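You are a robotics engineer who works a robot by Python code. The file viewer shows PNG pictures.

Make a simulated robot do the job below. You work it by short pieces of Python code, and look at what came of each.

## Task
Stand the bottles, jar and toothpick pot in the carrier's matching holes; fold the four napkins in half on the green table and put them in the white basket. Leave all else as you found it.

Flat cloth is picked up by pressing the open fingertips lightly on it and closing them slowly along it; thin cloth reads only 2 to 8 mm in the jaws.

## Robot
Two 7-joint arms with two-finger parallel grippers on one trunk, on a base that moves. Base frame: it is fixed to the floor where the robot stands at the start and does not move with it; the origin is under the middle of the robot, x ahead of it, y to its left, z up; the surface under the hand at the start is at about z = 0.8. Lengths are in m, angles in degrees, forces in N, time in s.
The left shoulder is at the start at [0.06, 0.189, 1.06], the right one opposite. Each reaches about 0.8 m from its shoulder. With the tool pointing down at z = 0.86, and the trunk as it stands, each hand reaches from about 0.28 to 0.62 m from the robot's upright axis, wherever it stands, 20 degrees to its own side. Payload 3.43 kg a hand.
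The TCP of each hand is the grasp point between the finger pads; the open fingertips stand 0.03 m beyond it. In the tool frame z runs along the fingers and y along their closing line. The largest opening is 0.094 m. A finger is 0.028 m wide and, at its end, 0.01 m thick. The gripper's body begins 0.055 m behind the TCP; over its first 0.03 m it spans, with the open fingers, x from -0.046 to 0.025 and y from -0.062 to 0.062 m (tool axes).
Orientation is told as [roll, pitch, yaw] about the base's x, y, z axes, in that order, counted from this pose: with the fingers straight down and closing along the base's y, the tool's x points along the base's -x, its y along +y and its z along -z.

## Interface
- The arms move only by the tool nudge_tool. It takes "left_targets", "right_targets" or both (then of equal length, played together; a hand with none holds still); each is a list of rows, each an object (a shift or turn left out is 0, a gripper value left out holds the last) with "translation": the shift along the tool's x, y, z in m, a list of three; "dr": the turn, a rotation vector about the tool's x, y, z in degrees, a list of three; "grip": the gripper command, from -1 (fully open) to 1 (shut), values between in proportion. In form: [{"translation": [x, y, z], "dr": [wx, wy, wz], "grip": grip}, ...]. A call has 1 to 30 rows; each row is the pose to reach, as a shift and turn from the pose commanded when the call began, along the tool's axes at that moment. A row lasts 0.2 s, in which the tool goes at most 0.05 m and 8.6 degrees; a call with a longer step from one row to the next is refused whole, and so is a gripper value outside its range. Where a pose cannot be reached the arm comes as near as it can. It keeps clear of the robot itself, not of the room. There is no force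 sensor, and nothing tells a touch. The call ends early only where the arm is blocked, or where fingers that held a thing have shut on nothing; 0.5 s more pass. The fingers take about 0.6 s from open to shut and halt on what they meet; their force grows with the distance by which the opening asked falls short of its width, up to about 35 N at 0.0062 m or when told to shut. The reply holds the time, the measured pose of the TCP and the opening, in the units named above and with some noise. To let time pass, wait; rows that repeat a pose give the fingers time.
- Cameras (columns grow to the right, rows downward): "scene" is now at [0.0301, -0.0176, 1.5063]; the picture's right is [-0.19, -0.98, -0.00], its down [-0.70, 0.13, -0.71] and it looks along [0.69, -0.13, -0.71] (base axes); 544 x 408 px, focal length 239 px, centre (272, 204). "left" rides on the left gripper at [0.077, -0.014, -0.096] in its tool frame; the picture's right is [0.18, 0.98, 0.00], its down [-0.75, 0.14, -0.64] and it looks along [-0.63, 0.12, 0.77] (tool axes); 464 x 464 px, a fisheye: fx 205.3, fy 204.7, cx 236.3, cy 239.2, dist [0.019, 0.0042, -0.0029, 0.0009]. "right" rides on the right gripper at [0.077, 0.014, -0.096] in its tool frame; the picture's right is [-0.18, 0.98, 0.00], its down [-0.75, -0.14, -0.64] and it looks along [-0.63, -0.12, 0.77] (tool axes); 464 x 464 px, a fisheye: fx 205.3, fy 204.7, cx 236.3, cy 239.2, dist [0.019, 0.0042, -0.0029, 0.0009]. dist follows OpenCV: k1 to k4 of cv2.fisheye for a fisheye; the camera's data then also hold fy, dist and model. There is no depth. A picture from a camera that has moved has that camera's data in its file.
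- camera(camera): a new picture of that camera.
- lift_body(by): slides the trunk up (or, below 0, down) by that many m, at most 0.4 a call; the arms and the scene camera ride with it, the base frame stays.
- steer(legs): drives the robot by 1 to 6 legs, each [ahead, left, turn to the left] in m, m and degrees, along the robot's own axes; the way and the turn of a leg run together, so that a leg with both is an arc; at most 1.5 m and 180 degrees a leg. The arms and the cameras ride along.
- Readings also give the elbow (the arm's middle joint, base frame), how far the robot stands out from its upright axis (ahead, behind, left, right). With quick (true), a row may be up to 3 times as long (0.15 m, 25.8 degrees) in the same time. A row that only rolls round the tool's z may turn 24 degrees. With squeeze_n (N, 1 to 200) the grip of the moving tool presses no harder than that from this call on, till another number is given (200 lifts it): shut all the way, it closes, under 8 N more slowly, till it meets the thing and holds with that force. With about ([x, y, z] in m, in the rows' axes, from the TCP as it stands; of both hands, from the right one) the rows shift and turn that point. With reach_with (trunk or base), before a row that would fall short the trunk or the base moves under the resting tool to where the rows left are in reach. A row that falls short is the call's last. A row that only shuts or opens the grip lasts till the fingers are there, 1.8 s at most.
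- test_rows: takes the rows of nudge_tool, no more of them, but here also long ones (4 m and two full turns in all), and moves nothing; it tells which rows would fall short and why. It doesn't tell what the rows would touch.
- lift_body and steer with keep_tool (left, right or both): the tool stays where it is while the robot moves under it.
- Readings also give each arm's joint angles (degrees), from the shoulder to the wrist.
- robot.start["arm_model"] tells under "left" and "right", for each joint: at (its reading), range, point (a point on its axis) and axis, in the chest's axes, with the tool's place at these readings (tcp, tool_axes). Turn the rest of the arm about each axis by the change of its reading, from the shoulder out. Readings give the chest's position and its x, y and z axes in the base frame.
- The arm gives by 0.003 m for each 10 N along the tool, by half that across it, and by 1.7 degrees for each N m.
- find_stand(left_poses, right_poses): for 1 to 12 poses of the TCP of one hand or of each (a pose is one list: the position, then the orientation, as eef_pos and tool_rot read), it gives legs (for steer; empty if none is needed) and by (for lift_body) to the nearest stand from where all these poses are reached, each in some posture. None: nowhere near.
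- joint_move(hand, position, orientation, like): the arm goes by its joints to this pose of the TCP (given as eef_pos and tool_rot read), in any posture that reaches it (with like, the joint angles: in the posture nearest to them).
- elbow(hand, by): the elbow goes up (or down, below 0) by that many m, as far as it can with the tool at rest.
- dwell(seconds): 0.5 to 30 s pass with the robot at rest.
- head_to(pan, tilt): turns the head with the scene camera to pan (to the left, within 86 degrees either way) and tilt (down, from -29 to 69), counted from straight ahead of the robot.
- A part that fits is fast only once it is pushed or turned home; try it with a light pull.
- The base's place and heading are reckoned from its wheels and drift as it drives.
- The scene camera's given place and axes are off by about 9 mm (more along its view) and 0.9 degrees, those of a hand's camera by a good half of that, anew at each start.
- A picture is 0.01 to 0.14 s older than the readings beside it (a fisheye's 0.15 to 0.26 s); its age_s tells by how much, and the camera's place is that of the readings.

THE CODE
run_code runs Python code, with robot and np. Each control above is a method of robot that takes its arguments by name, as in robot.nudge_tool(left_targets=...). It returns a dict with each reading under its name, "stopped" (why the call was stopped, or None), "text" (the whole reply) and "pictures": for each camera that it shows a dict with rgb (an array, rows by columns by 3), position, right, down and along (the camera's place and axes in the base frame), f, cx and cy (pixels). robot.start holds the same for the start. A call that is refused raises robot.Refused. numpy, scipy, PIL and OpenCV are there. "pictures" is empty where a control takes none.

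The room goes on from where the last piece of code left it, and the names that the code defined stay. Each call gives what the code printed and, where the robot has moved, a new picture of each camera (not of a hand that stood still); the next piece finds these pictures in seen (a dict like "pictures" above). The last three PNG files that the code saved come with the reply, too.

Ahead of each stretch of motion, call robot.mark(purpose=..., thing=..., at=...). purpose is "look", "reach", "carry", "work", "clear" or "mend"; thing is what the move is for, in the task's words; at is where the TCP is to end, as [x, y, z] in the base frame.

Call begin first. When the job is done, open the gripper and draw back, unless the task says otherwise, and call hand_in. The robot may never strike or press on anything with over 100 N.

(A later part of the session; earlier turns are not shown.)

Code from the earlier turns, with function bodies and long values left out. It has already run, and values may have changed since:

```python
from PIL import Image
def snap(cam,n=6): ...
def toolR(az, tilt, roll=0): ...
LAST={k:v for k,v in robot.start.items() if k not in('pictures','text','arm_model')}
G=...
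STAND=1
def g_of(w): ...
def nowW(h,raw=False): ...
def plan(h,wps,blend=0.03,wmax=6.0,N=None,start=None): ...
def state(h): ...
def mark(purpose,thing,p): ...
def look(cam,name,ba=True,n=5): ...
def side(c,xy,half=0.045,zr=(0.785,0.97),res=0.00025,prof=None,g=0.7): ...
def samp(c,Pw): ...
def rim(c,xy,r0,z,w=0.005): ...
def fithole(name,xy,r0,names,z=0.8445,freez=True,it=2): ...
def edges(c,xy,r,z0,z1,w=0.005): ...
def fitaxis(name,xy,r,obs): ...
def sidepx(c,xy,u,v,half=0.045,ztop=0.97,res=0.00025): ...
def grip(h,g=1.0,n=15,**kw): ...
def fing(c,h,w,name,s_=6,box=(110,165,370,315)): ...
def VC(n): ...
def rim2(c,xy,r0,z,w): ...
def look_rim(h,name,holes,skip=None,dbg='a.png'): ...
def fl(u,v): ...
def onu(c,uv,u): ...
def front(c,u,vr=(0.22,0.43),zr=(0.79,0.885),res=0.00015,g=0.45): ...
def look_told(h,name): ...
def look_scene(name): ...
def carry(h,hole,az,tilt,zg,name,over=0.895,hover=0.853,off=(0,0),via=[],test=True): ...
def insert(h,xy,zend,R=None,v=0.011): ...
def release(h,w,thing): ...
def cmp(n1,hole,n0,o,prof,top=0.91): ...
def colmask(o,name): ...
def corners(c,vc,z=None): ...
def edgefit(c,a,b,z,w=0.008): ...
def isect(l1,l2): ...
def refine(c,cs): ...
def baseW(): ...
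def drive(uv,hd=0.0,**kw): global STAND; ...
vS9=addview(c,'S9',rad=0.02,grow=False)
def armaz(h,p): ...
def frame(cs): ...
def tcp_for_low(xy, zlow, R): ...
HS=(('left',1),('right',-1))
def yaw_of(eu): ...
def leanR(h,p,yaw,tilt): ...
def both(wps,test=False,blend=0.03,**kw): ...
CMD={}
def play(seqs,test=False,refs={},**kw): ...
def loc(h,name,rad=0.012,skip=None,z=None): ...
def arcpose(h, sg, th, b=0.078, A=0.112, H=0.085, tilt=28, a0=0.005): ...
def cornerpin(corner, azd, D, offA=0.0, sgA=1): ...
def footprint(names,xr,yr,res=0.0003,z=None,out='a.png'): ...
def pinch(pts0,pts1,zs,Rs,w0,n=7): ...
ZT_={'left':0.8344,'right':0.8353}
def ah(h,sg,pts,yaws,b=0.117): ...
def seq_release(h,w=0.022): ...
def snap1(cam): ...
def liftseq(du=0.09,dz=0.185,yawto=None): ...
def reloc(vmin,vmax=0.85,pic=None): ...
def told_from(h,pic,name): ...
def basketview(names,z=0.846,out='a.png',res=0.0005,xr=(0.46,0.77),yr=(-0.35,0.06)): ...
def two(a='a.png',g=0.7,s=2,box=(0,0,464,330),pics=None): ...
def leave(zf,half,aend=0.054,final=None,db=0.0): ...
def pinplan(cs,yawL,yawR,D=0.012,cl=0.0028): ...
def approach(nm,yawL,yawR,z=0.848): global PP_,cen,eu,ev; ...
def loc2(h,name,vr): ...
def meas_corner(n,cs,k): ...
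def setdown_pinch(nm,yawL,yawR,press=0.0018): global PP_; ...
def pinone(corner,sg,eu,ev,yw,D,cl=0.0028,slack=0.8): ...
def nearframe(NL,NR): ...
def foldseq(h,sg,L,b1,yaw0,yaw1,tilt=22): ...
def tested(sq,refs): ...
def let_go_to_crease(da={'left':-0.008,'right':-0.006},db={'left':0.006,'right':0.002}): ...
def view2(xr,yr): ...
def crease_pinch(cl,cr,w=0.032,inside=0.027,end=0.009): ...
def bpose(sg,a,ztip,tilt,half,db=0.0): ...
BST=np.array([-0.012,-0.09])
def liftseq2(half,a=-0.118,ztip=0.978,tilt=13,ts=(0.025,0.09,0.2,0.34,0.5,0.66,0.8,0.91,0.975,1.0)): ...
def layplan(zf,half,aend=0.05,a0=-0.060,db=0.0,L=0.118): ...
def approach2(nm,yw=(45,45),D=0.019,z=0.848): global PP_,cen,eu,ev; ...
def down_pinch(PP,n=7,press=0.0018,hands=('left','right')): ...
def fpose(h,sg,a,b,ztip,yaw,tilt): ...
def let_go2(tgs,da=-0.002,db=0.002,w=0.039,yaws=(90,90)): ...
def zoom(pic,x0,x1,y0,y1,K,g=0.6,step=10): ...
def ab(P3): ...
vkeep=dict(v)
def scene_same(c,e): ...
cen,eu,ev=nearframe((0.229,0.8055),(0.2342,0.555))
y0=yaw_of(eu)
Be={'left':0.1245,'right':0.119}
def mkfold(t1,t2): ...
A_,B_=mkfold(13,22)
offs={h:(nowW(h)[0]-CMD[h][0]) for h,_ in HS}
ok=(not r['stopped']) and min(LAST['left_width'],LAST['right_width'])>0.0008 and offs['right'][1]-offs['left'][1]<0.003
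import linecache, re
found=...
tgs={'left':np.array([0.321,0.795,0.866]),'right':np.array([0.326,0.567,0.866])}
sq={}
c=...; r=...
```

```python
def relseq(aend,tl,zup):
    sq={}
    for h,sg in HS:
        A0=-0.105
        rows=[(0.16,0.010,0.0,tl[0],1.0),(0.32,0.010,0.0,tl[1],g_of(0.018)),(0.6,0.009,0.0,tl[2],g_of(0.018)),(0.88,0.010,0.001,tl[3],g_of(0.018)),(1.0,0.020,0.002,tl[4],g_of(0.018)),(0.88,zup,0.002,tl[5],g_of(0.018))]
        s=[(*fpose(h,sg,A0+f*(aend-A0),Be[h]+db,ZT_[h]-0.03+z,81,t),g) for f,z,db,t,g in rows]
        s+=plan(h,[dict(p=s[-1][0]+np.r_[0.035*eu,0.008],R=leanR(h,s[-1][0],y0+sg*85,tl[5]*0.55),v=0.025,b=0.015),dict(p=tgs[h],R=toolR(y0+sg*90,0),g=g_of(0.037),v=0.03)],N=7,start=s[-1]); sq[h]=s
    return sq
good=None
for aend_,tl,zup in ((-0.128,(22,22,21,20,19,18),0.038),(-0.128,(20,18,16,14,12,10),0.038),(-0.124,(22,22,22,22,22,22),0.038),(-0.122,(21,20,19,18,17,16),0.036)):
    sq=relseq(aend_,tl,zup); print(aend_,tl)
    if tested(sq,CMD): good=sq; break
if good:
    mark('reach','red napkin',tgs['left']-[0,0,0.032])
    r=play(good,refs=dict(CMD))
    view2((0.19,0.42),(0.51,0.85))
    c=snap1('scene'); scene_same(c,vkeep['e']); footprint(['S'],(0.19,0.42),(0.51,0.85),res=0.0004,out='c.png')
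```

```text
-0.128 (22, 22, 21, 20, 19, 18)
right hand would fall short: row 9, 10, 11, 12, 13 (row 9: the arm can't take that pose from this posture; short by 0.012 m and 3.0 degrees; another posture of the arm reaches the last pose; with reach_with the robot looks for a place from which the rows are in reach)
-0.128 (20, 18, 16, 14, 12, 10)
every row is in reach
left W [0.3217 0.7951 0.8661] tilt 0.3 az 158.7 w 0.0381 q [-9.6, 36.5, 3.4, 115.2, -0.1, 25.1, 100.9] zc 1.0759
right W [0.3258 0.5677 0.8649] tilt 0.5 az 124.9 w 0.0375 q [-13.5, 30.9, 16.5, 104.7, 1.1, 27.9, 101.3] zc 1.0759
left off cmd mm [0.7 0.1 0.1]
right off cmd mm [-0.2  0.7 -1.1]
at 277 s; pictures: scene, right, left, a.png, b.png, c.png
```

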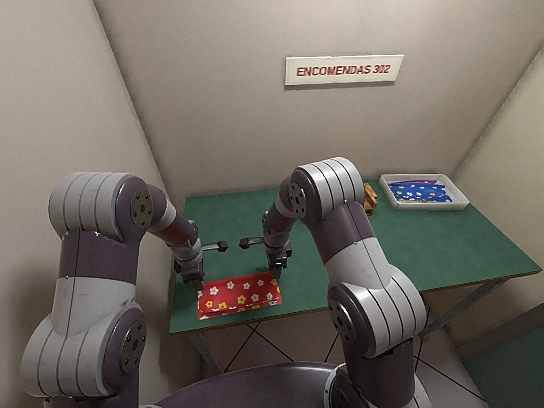

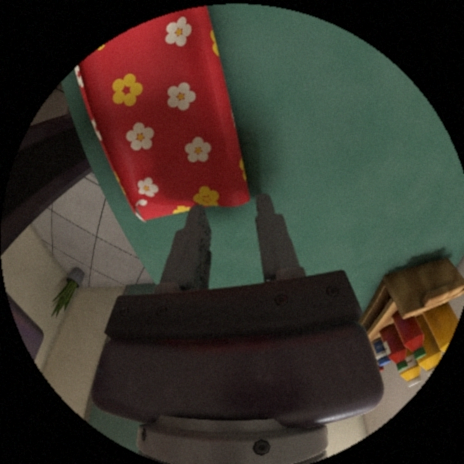

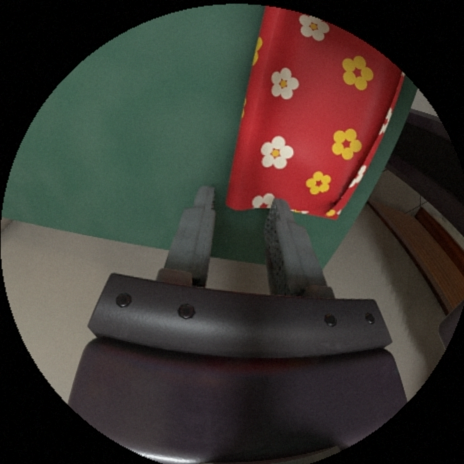

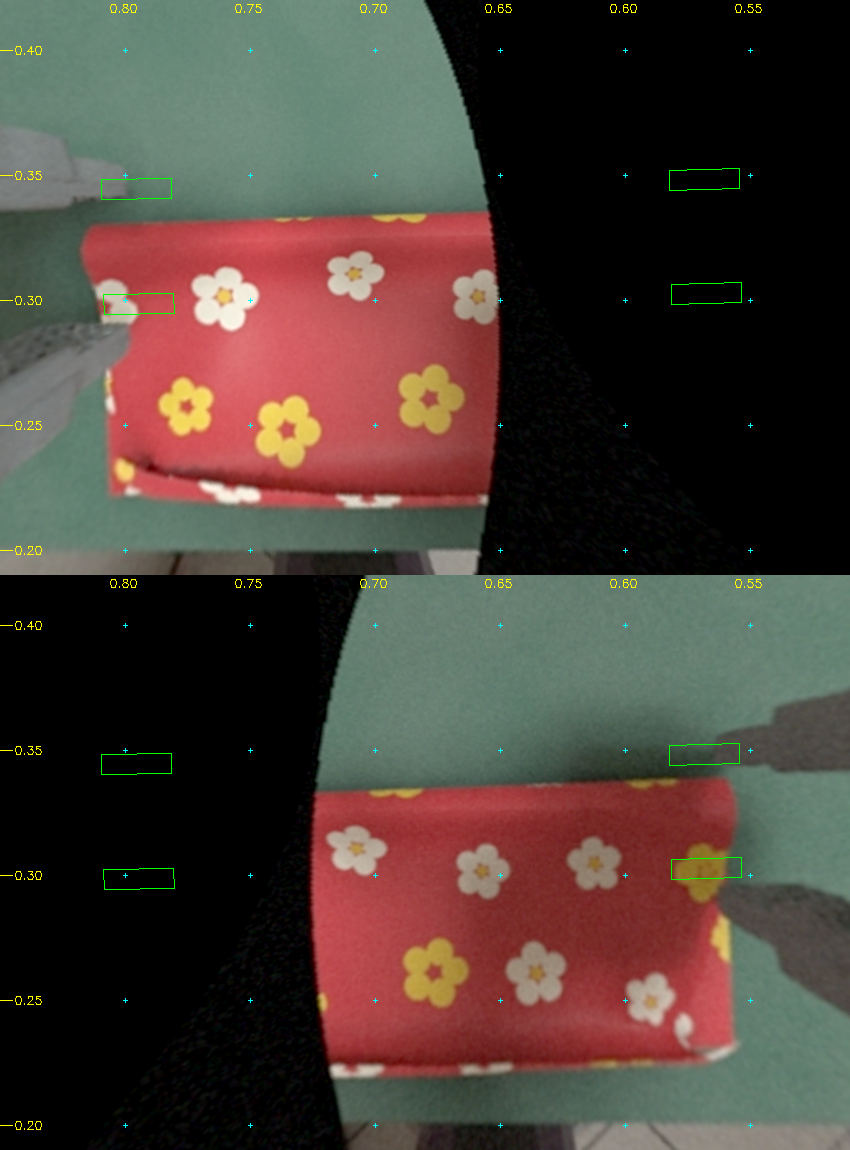

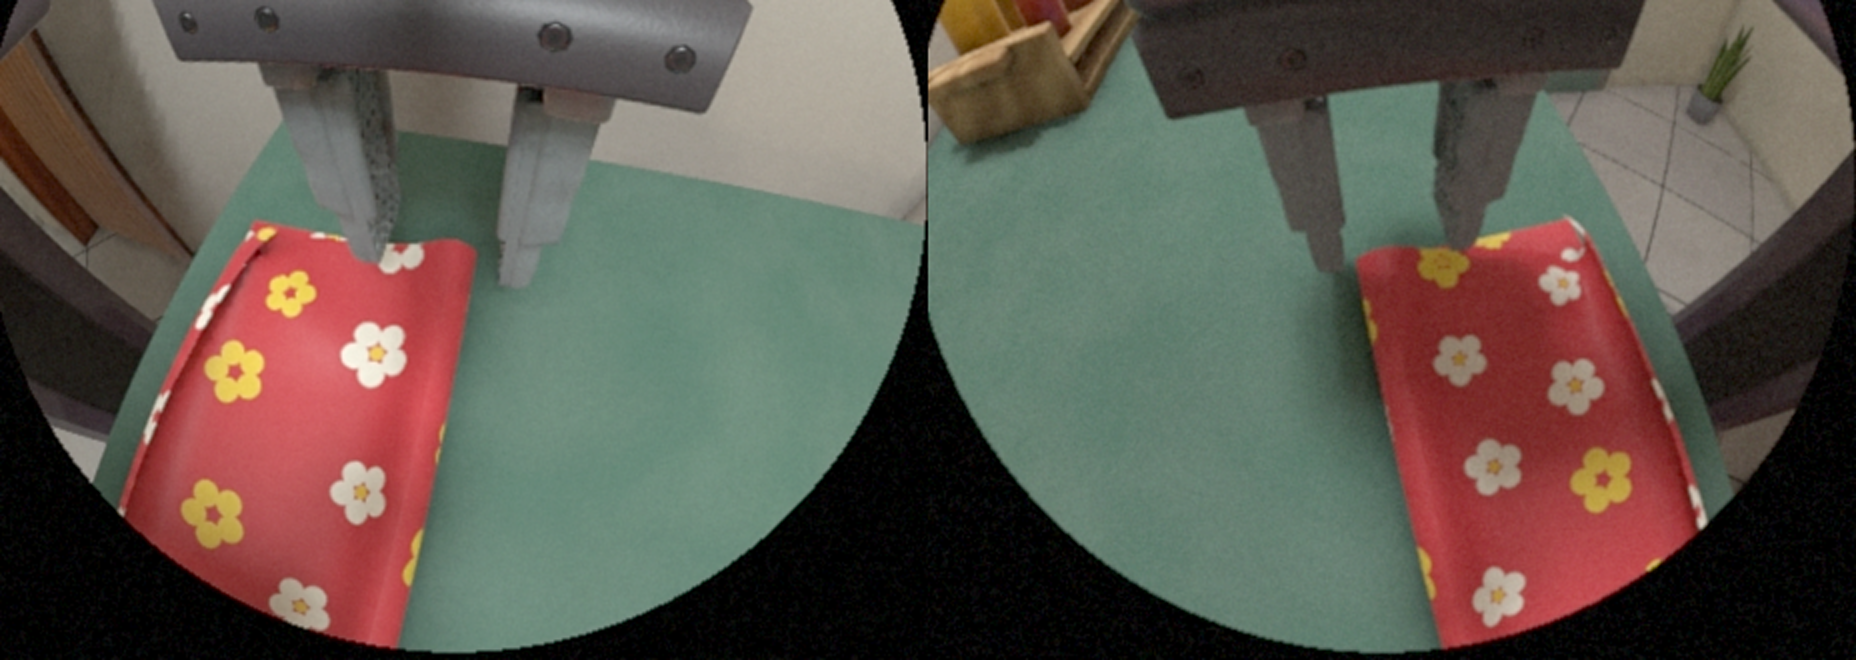

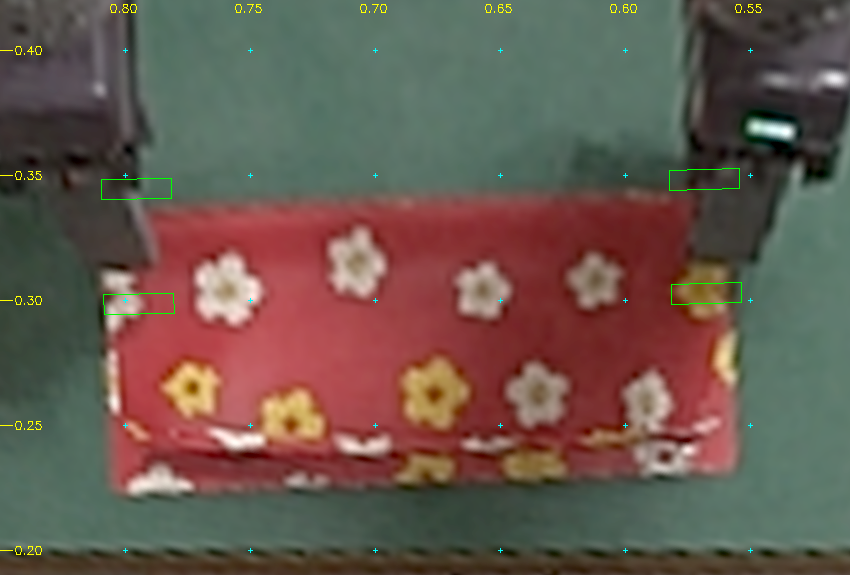

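```python
r=crease_pinch((0.330,0.806),(0.338,0.557),w=0.037,inside=0.030,end=0.019)
print(LAST['left_width'],LAST['right_width'])
view2((0.19,0.42),(0.51,0.85))
```

```text
left W [0.3124 0.7941 0.834 ] tilt 0.4 az -13.5 w 0.0021 q [-9.9, 39.1, 6.3, 115.9, 0.2, 18.2, 101.4] zc 1.0759
right W [0.3191 0.5668 0.8352] tilt 0.2 az -54.8 w 0.0018 q [-14.0, 33.6, 19.0, 104.7, -0.5, 22.6, 102.1] zc 1.0759
left off cmd mm [ 1.  -0.3  0.9]
right off cmd mm [ 0.4 -0.5  1.2]
0.0021 0.0018
at 279 s; pictures: scene, right, left, a.png, b.png
```

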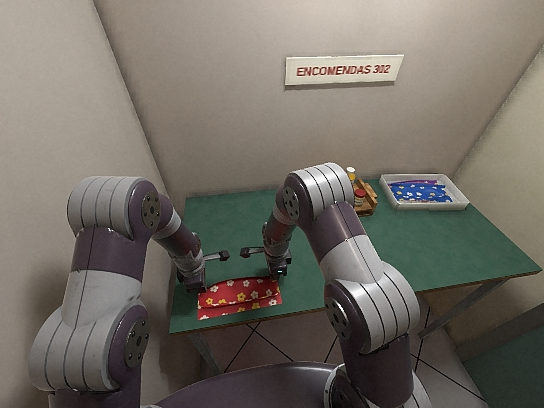

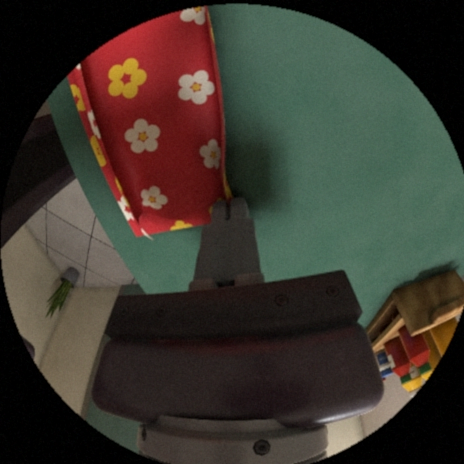

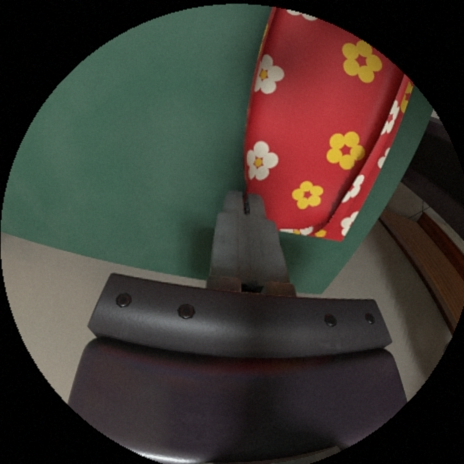

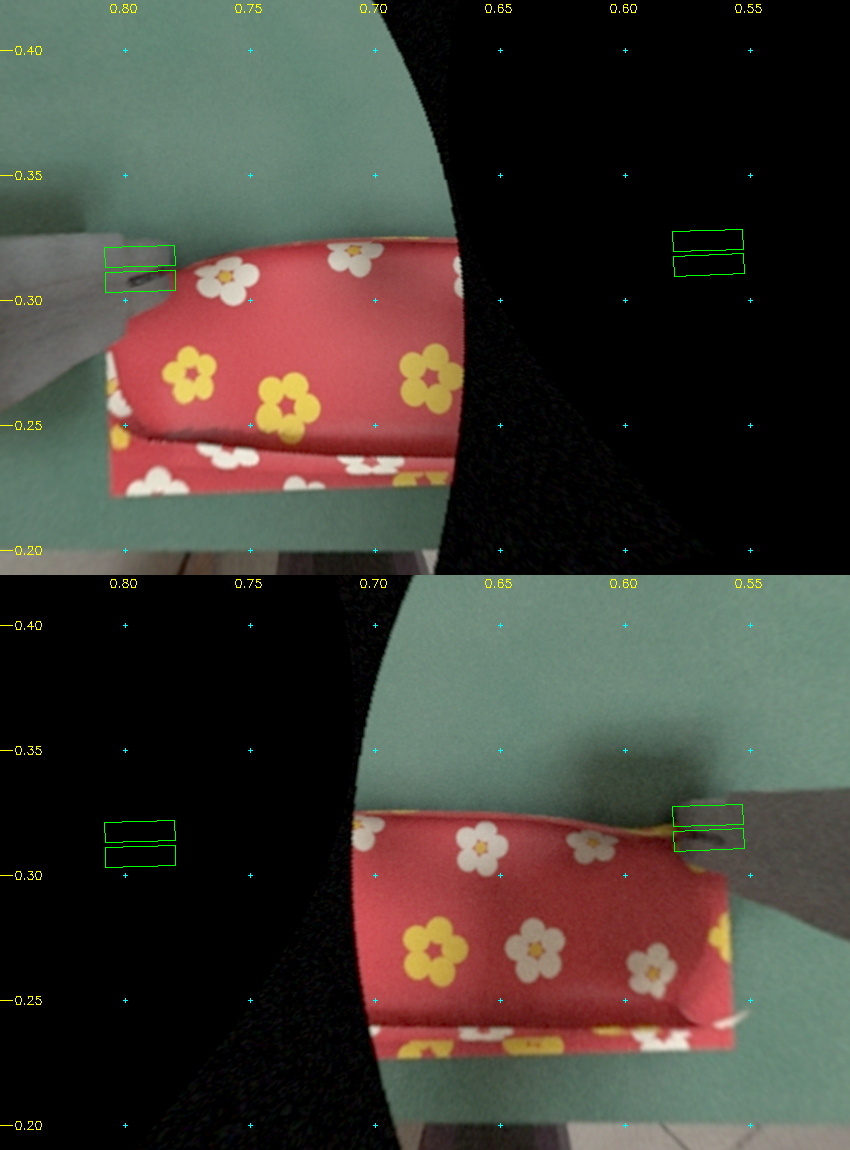

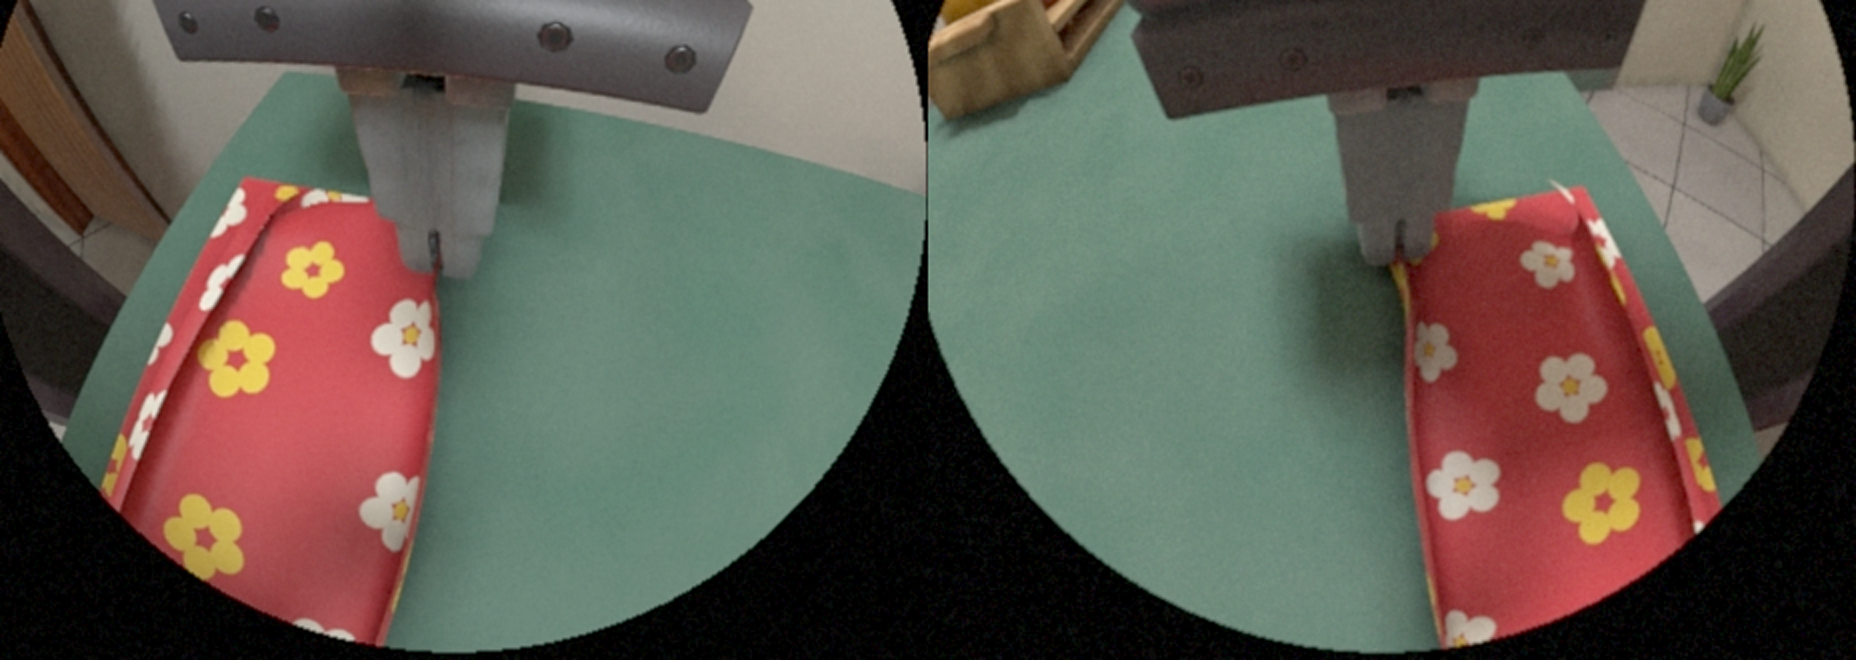

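```python
YW={1:90.0,-1:-90.0}
half=np.linalg.norm(CMD['left'][0][:2]-CMD['right'][0][:2])/2; print(half)
half=0.114
sq=liftseq2(half,ztip=0.970); print(sq['left'][-1][0],sq['right'][-1][0])
if tested(sq,CMD):
    mark('carry','red napkin',bpose(1,0.028,0.838,28,half)[0])
    r=play(sq,refs=dict(CMD))
    print(LAST['left_width'],LAST['right_width'])
    if not r['stopped'] and min(LAST['left_width'],LAST['right_width'])>0.001:
        r=drive(BST); print(r['stopped'])
        for h,_ in HS: state(h)
        pics={h:snap1(h) for h,_ in HS}; told_from('left',pics['left'],'L'); told_from('right',pics['right'],'R')
        c=snap1('scene'); scene_same(c,vS9['e'])
        basketview(['S','L','R'],out='c.png',res=0.0007)
```

```text
0.11356424045447397
[0.417  0.7292 0.9992] [0.3864 0.5033 0.9992]
every row is in reach
left W [0.4168 0.7288 0.9994] tilt 13.0 az -7.6 w 0.0021 q [-16.3, 32.9, -5.3, 98.9, -3.0, 40.6, 100.6] zc 1.0759
right W [0.3865 0.5036 1.0002] tilt 13.2 az -8.2 w 0.0018 q [-5.0, 18.6, 9.3, 102.8, -5.0, 36.6, 106.2] zc 1.0759
left off cmd mm [-0.2 -0.4  0.2]
right off cmd mm [0.1 0.3 0.9]
0.0021 0.0018
leg [ 0.092 -0.754  0.   ] base (array([-0.0149, -0.0777]), np.float64(-0.008006192899024343)) [0.56, 0.26, 0.27, 0.26]
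None
left W [ 0.5021 -0.0137  0.9995] tilt 13.0 az -7.9 w 0.0021 q [-16.4, 32.9, -5.3, 99.0, -3.0, 40.5, 100.7] zc 1.0759
right W [ 0.4719 -0.2393  0.9999] tilt 13.2 az -8.6 w 0.0018 q [-4.9, 18.6, 9.4, 102.8, -5.0, 36.5, 106.2] zc 1.0759
at 286 s; pictures: scene, right, left, c.png
```

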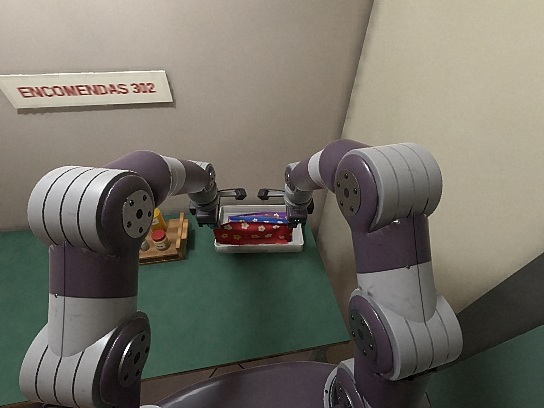

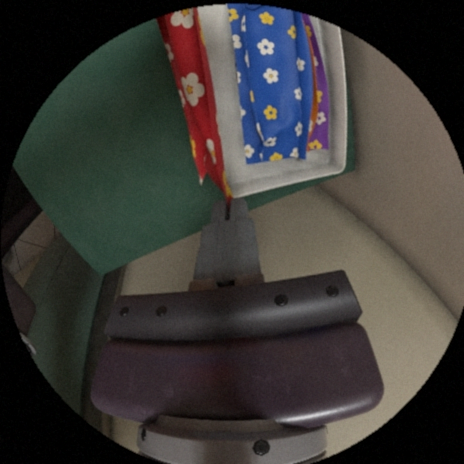

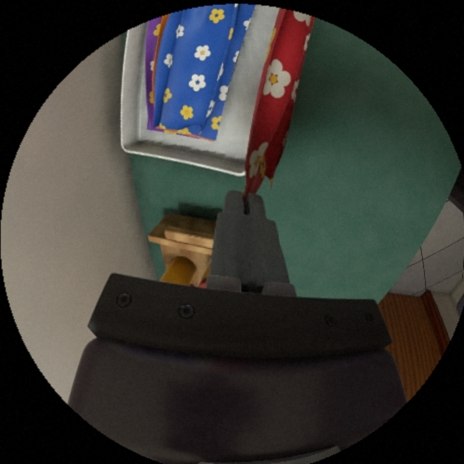

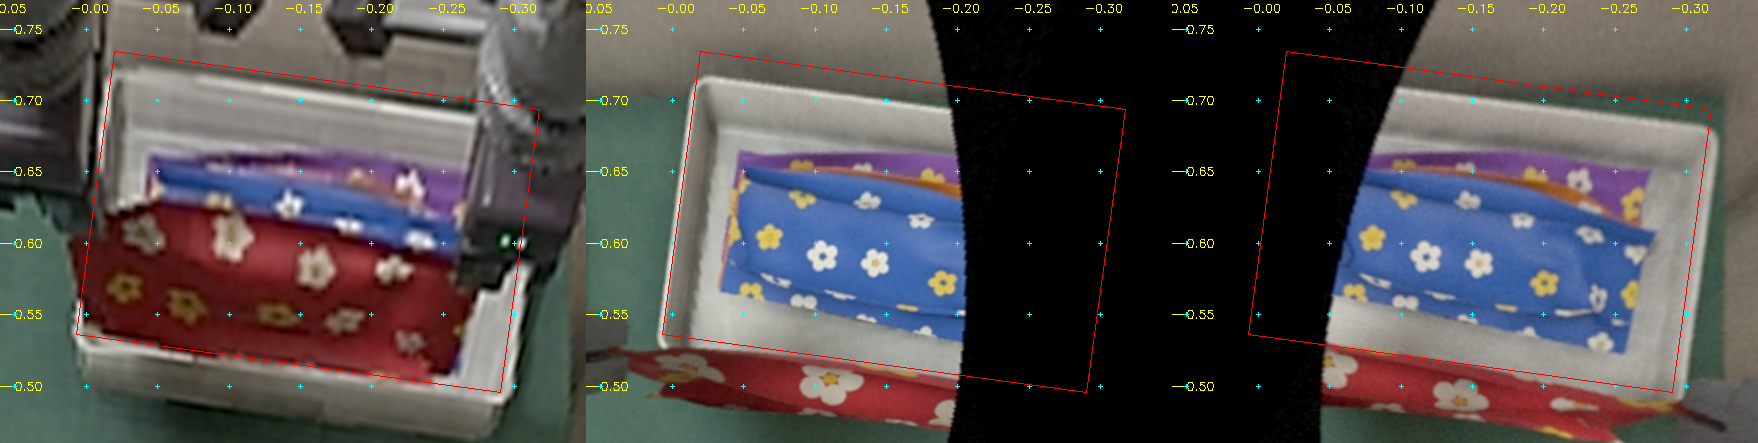

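```python
G['stand'][STAND]=G['stand'][STAND]+np.array([0.010,0.002,0])
zf=0.824; aend=0.030
def layplan3(zf,half,aend,a0,zt):
    pts=[(a0-0.008,0.965,18,0.025,0.02),(a0,zt,21,0.022,0.012),(aend-0.024,zf+0.026,27,0.022,0.012),(aend,zf+0.014,28,0.012,0)]
    return {h:[dict(zip(('p','R'),bpose(sg,a,z,t,half)),v=v,b=b) for a,z,t,v,b in pts] for h,sg in HS}
wps=layplan3(zf,half,aend,-0.056,0.903)
n=max(len(plan(h,wps[h])) for h in wps); sq={h:plan(h,wps[h],N=n) for h in wps}
print(n)
if tested(sq,{}):
    r=play(sq)
    pics={h:snap1(h) for h,_ in HS}; told_from('left',pics['left'],'L'); told_from('right',pics['right'],'R')
    two('a.png',pics=pics); print(LAST['left_width'],LAST['right_width'])
    c=snap1('scene'); scene_same(c,vS9['e']); Image.fromarray(zoom(c,205,315,195,260,13,0.7)).save('b.png')
```

```text
12
every row is in reach
left W [ 0.6464 -0.0455  0.8642] tilt 27.8 az -7.9 w 0.0021 q [-16.4, 61.3, -2.2, 73.2, -11.1, 20.3, 108.0] zc 1.0759
right W [ 0.6158 -0.2703  0.8651] tilt 28.2 az -8.1 w 0.0018 q [-1.0, 44.7, 16.3, 79.9, -20.8, 12.0, 118.1] zc 1.0759
left off cmd mm [ 0.4 -1.4 -0.2]
right off cmd mm [ 0.3 -0.2  0.6]
0.0021 0.0018
at 290 s; pictures: scene, right, left, a.png, b.png
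```

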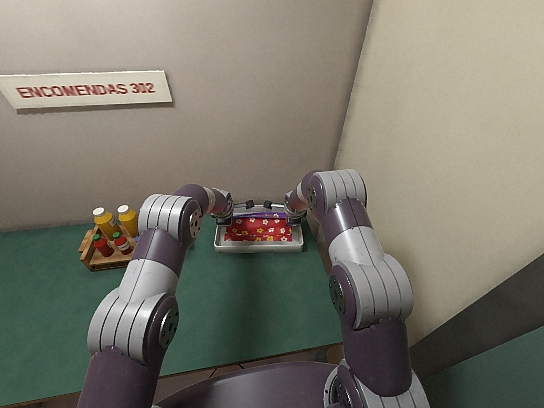

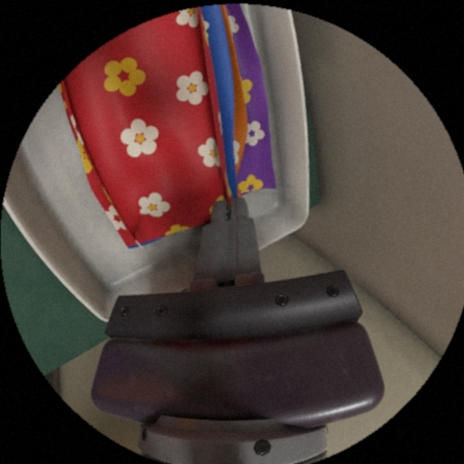

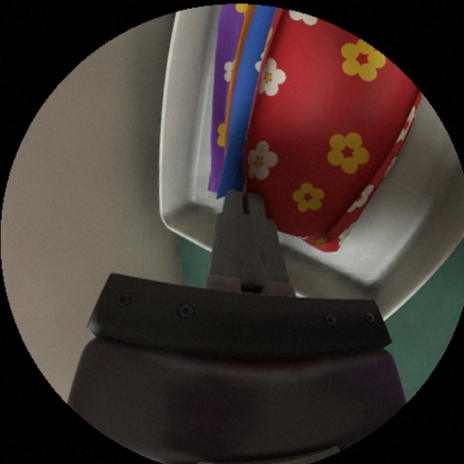

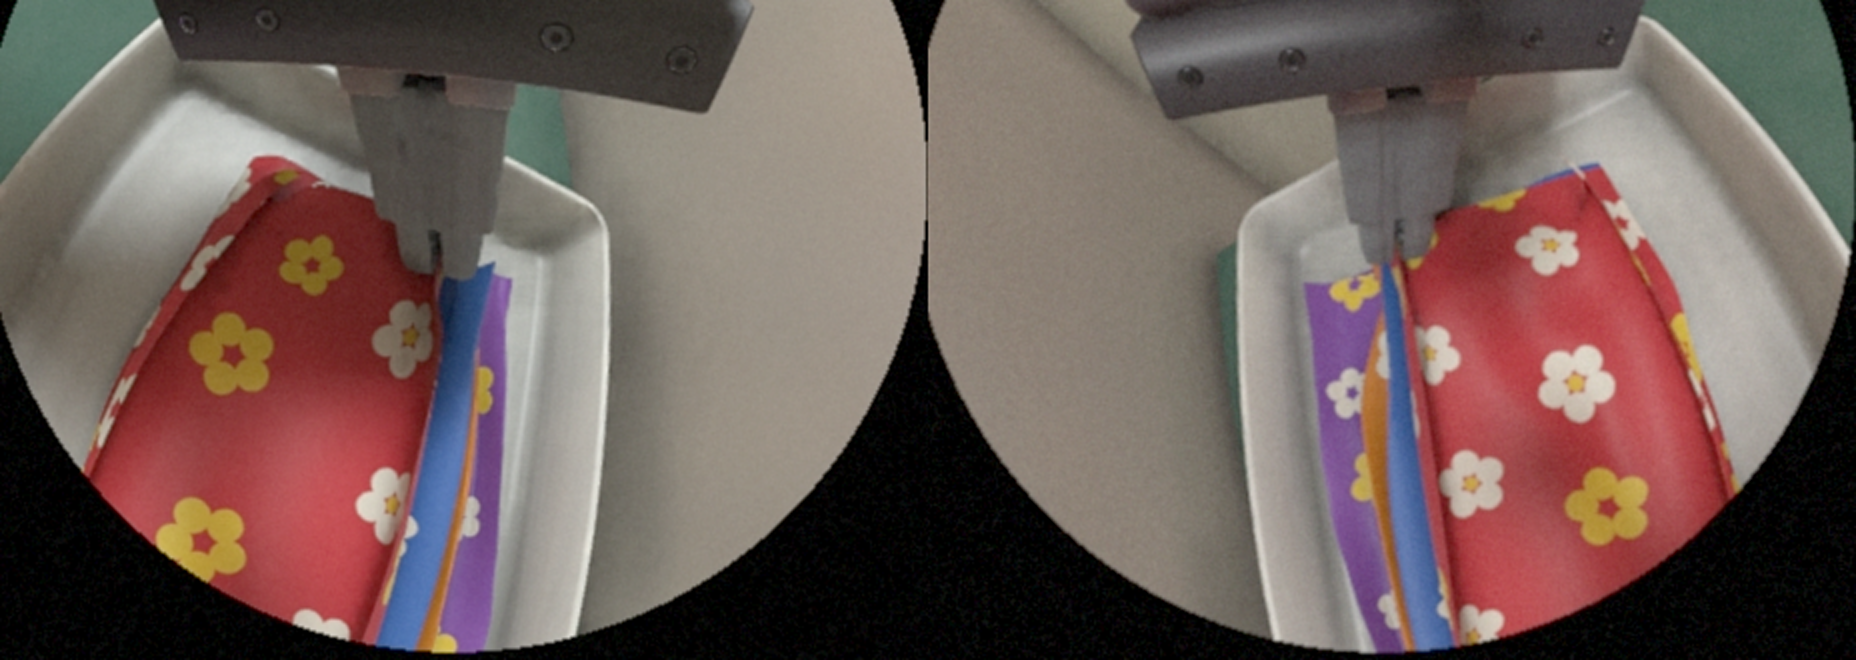

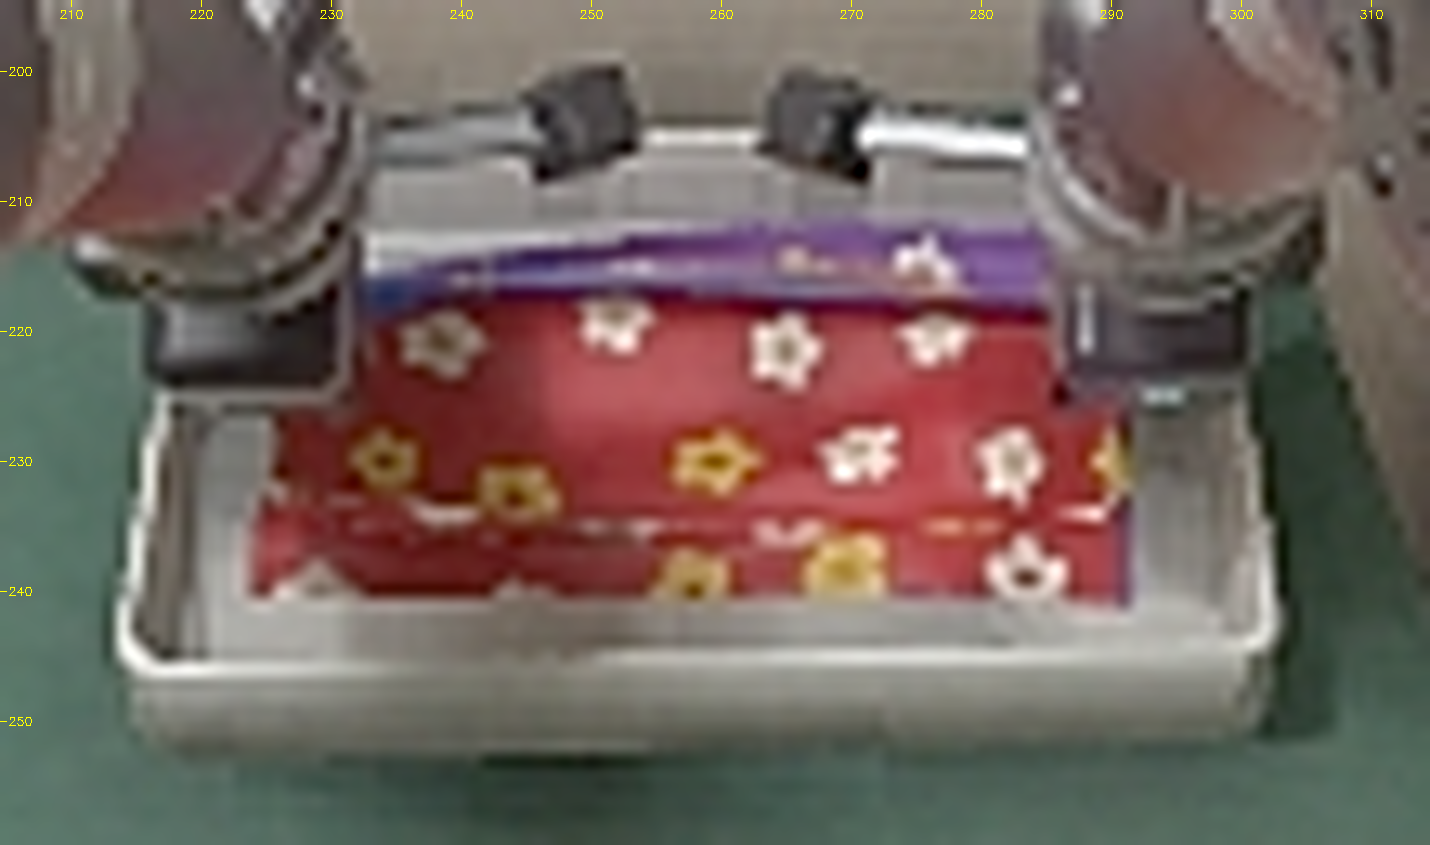

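```python
sq={h:[(*bpose(sg,aend+da,zf+0.014+dz,t,half-db),g_of(w)) for da,dz,w,t,db in ((0.002,0.001,0.016,28,0),(0.008,0.002,0.016,28,0),(0.018,0.005,0.016,28,0),(0.027,0.013,0.016,28,0),(0.026,0.030,0.016,27,0.002),(0.010,0.044,0.016,26,0.005),(0.0,0.05,0.016,25,0.006))] for h,sg in HS}
if tested(sq,CMD):
    mark('clear','red napkin',sq['left'][-1][0])
    r=play(sq,refs=dict(CMD))
    pics={h:snap1(h) for h,_ in HS}; told_from('left',pics['left'],'L'); told_from('right',pics['right'],'R')
    c=snap('scene',2)[0]; scene_same(c,vS9['e'])
    two('a.png',pics=pics); Image.fromarray(zoom(c,205,315,195,260,13,0.7)).save('b.png')
    basketview(['L','R'],z=0.83,out='c.png',res=0.0004,xr=(0.5,0.74),yr=(-0.32,0.02))
```

```text
every row is in reach
left W [ 0.6472 -0.0515  0.9146] tilt 24.8 az -7.8 w 0.0159 q [-16.9, 58.7, -5.1, 70.2, -7.2, 31.7, 104.2] zc 1.0759
right W [ 0.6177 -0.2652  0.915 ] tilt 25.2 az -7.4 w 0.0156 q [-1.3, 42.3, 10.8, 79.9, -9.7, 22.2, 107.3] zc 1.0759
left off cmd mm [ 0.6 -1.2 -0.5]
right off cmd mm [ 0.  -0.9 -0.2]
at 292 s; pictures: scene, right, left, a.png, b.png, c.png
```

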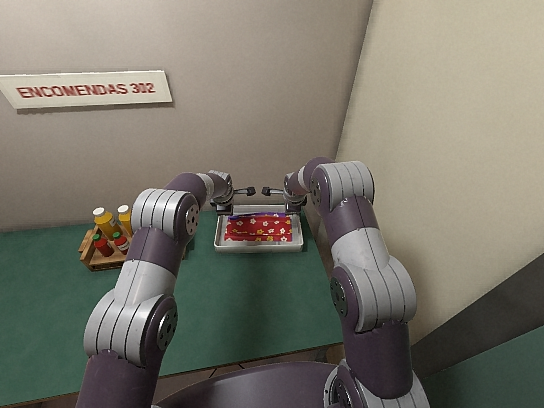

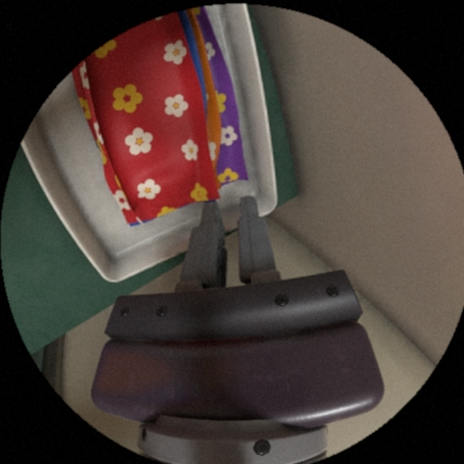

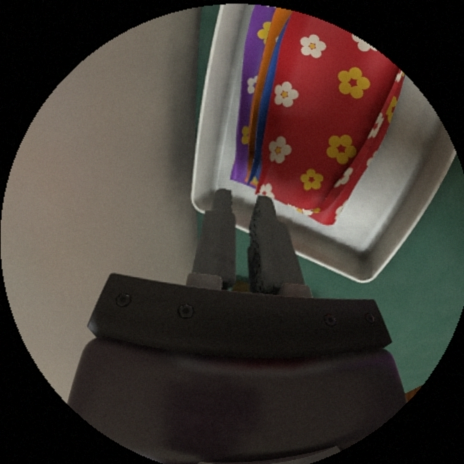

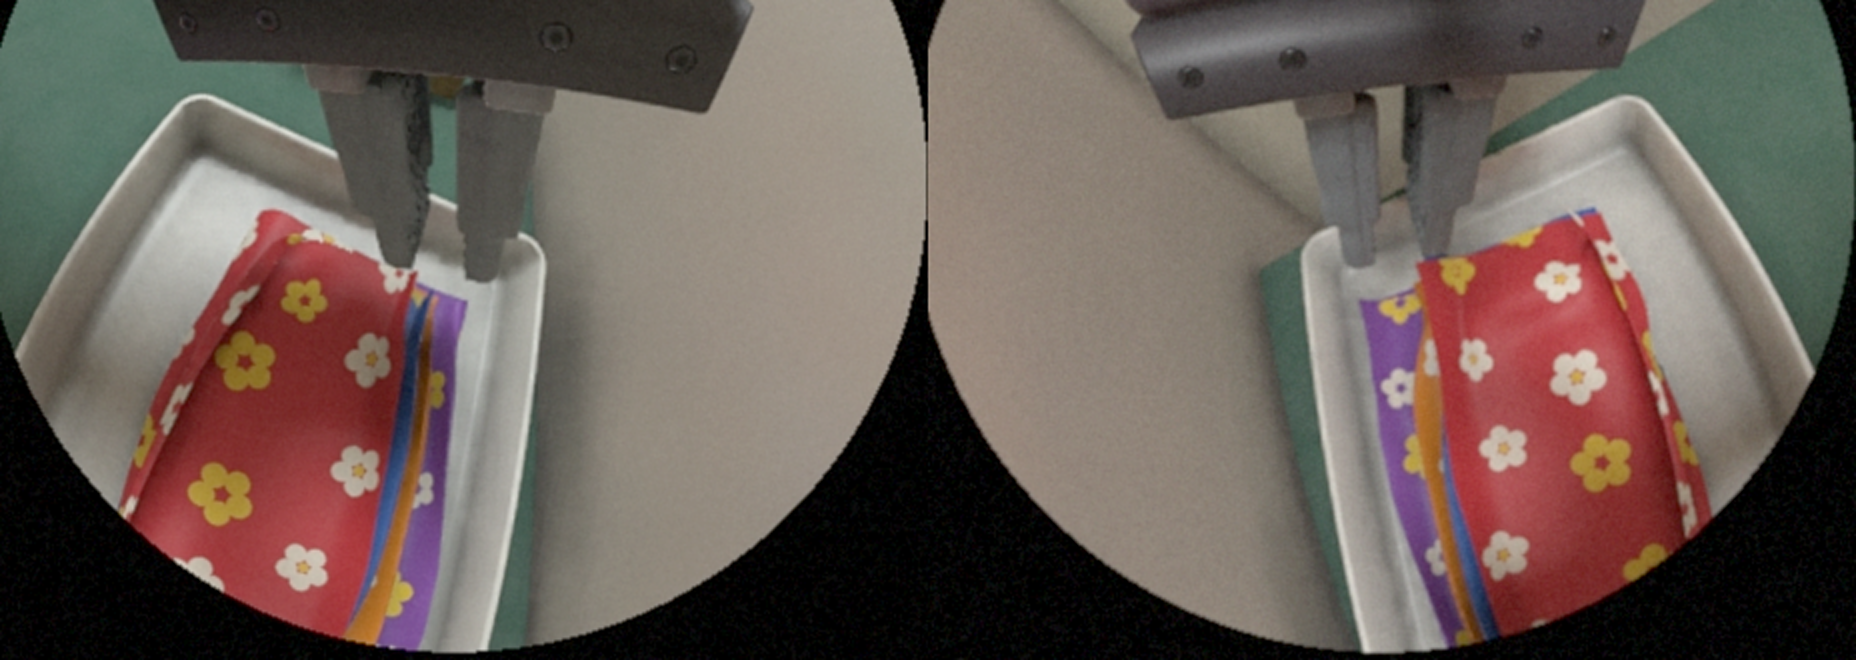

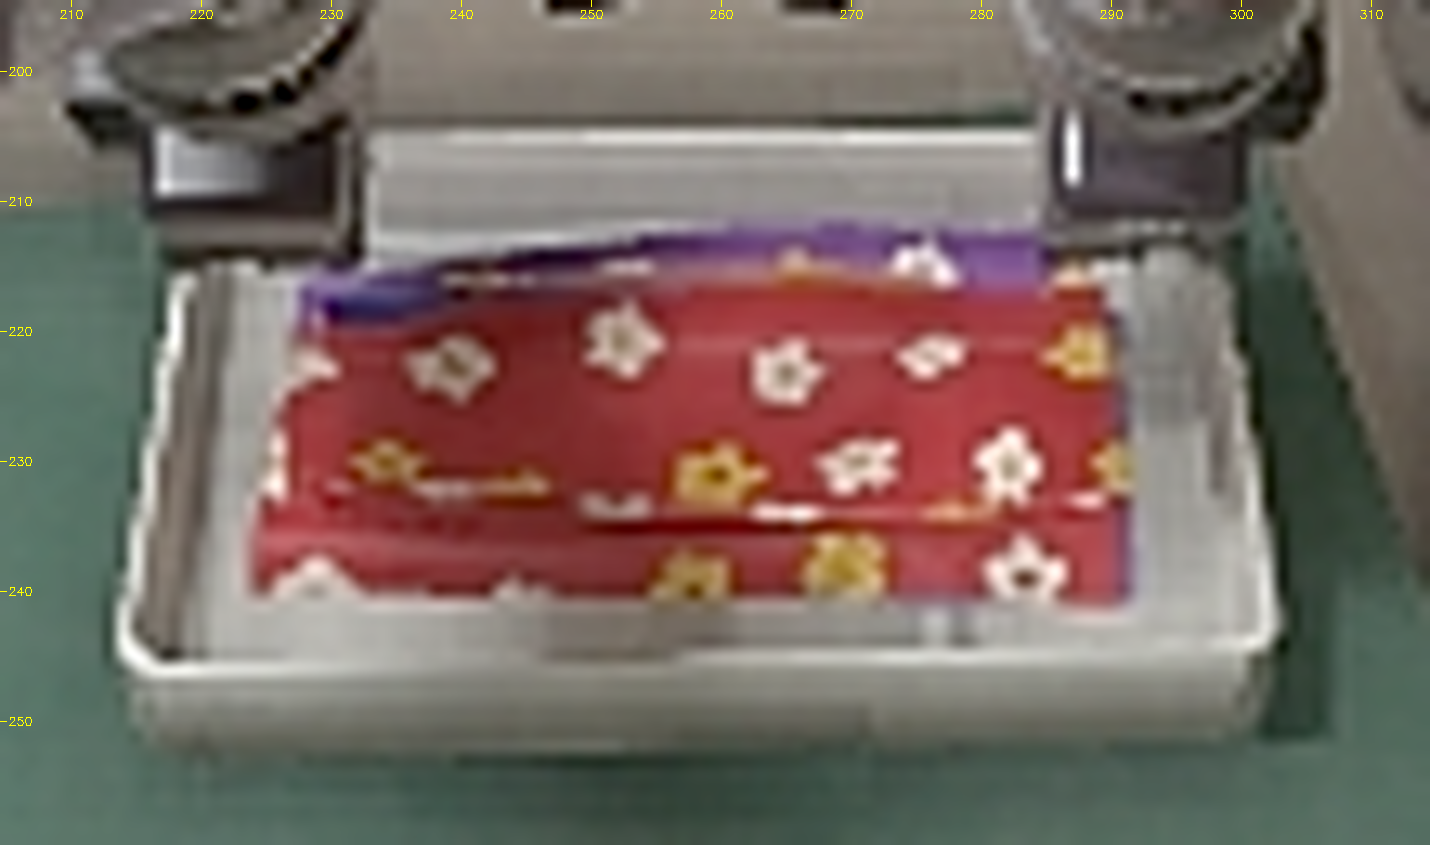

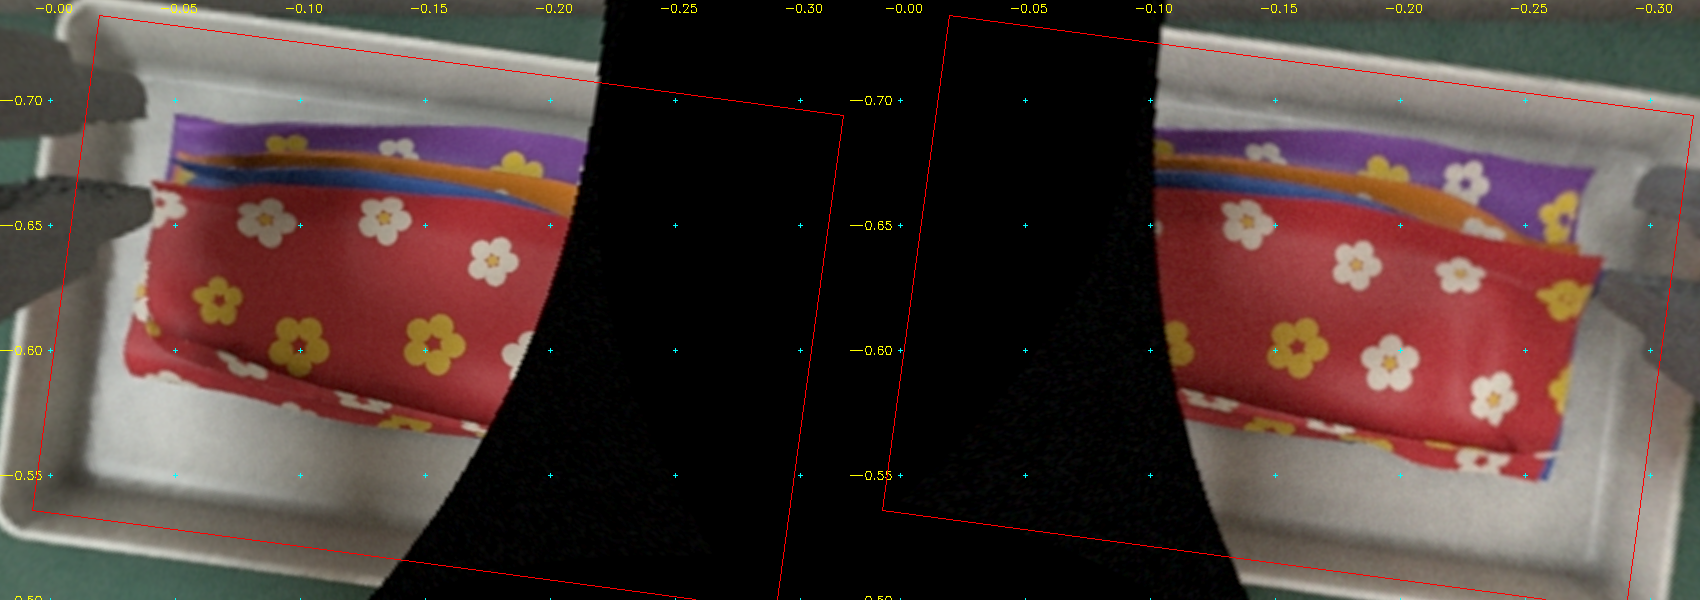

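```python
pics={h:snap(h,3)[0] for h,_ in HS}; told_from('left',pics['left'],'L'); told_from('right',pics['right'],'R')
c=snap('scene',6)[0]; scene_same(c,vS9['e'])
Image.fromarray(np.hstack([zoom(pics['left'],225,375,120,240,6),zoom(pics['right'],100,250,120,240,6)])).save('a.png')
Image.fromarray(zoom(c,215,305,205,250,18,0.7,5)).save('b.png')
```

```text
at 292 s; pictures: a.png, b.png
```

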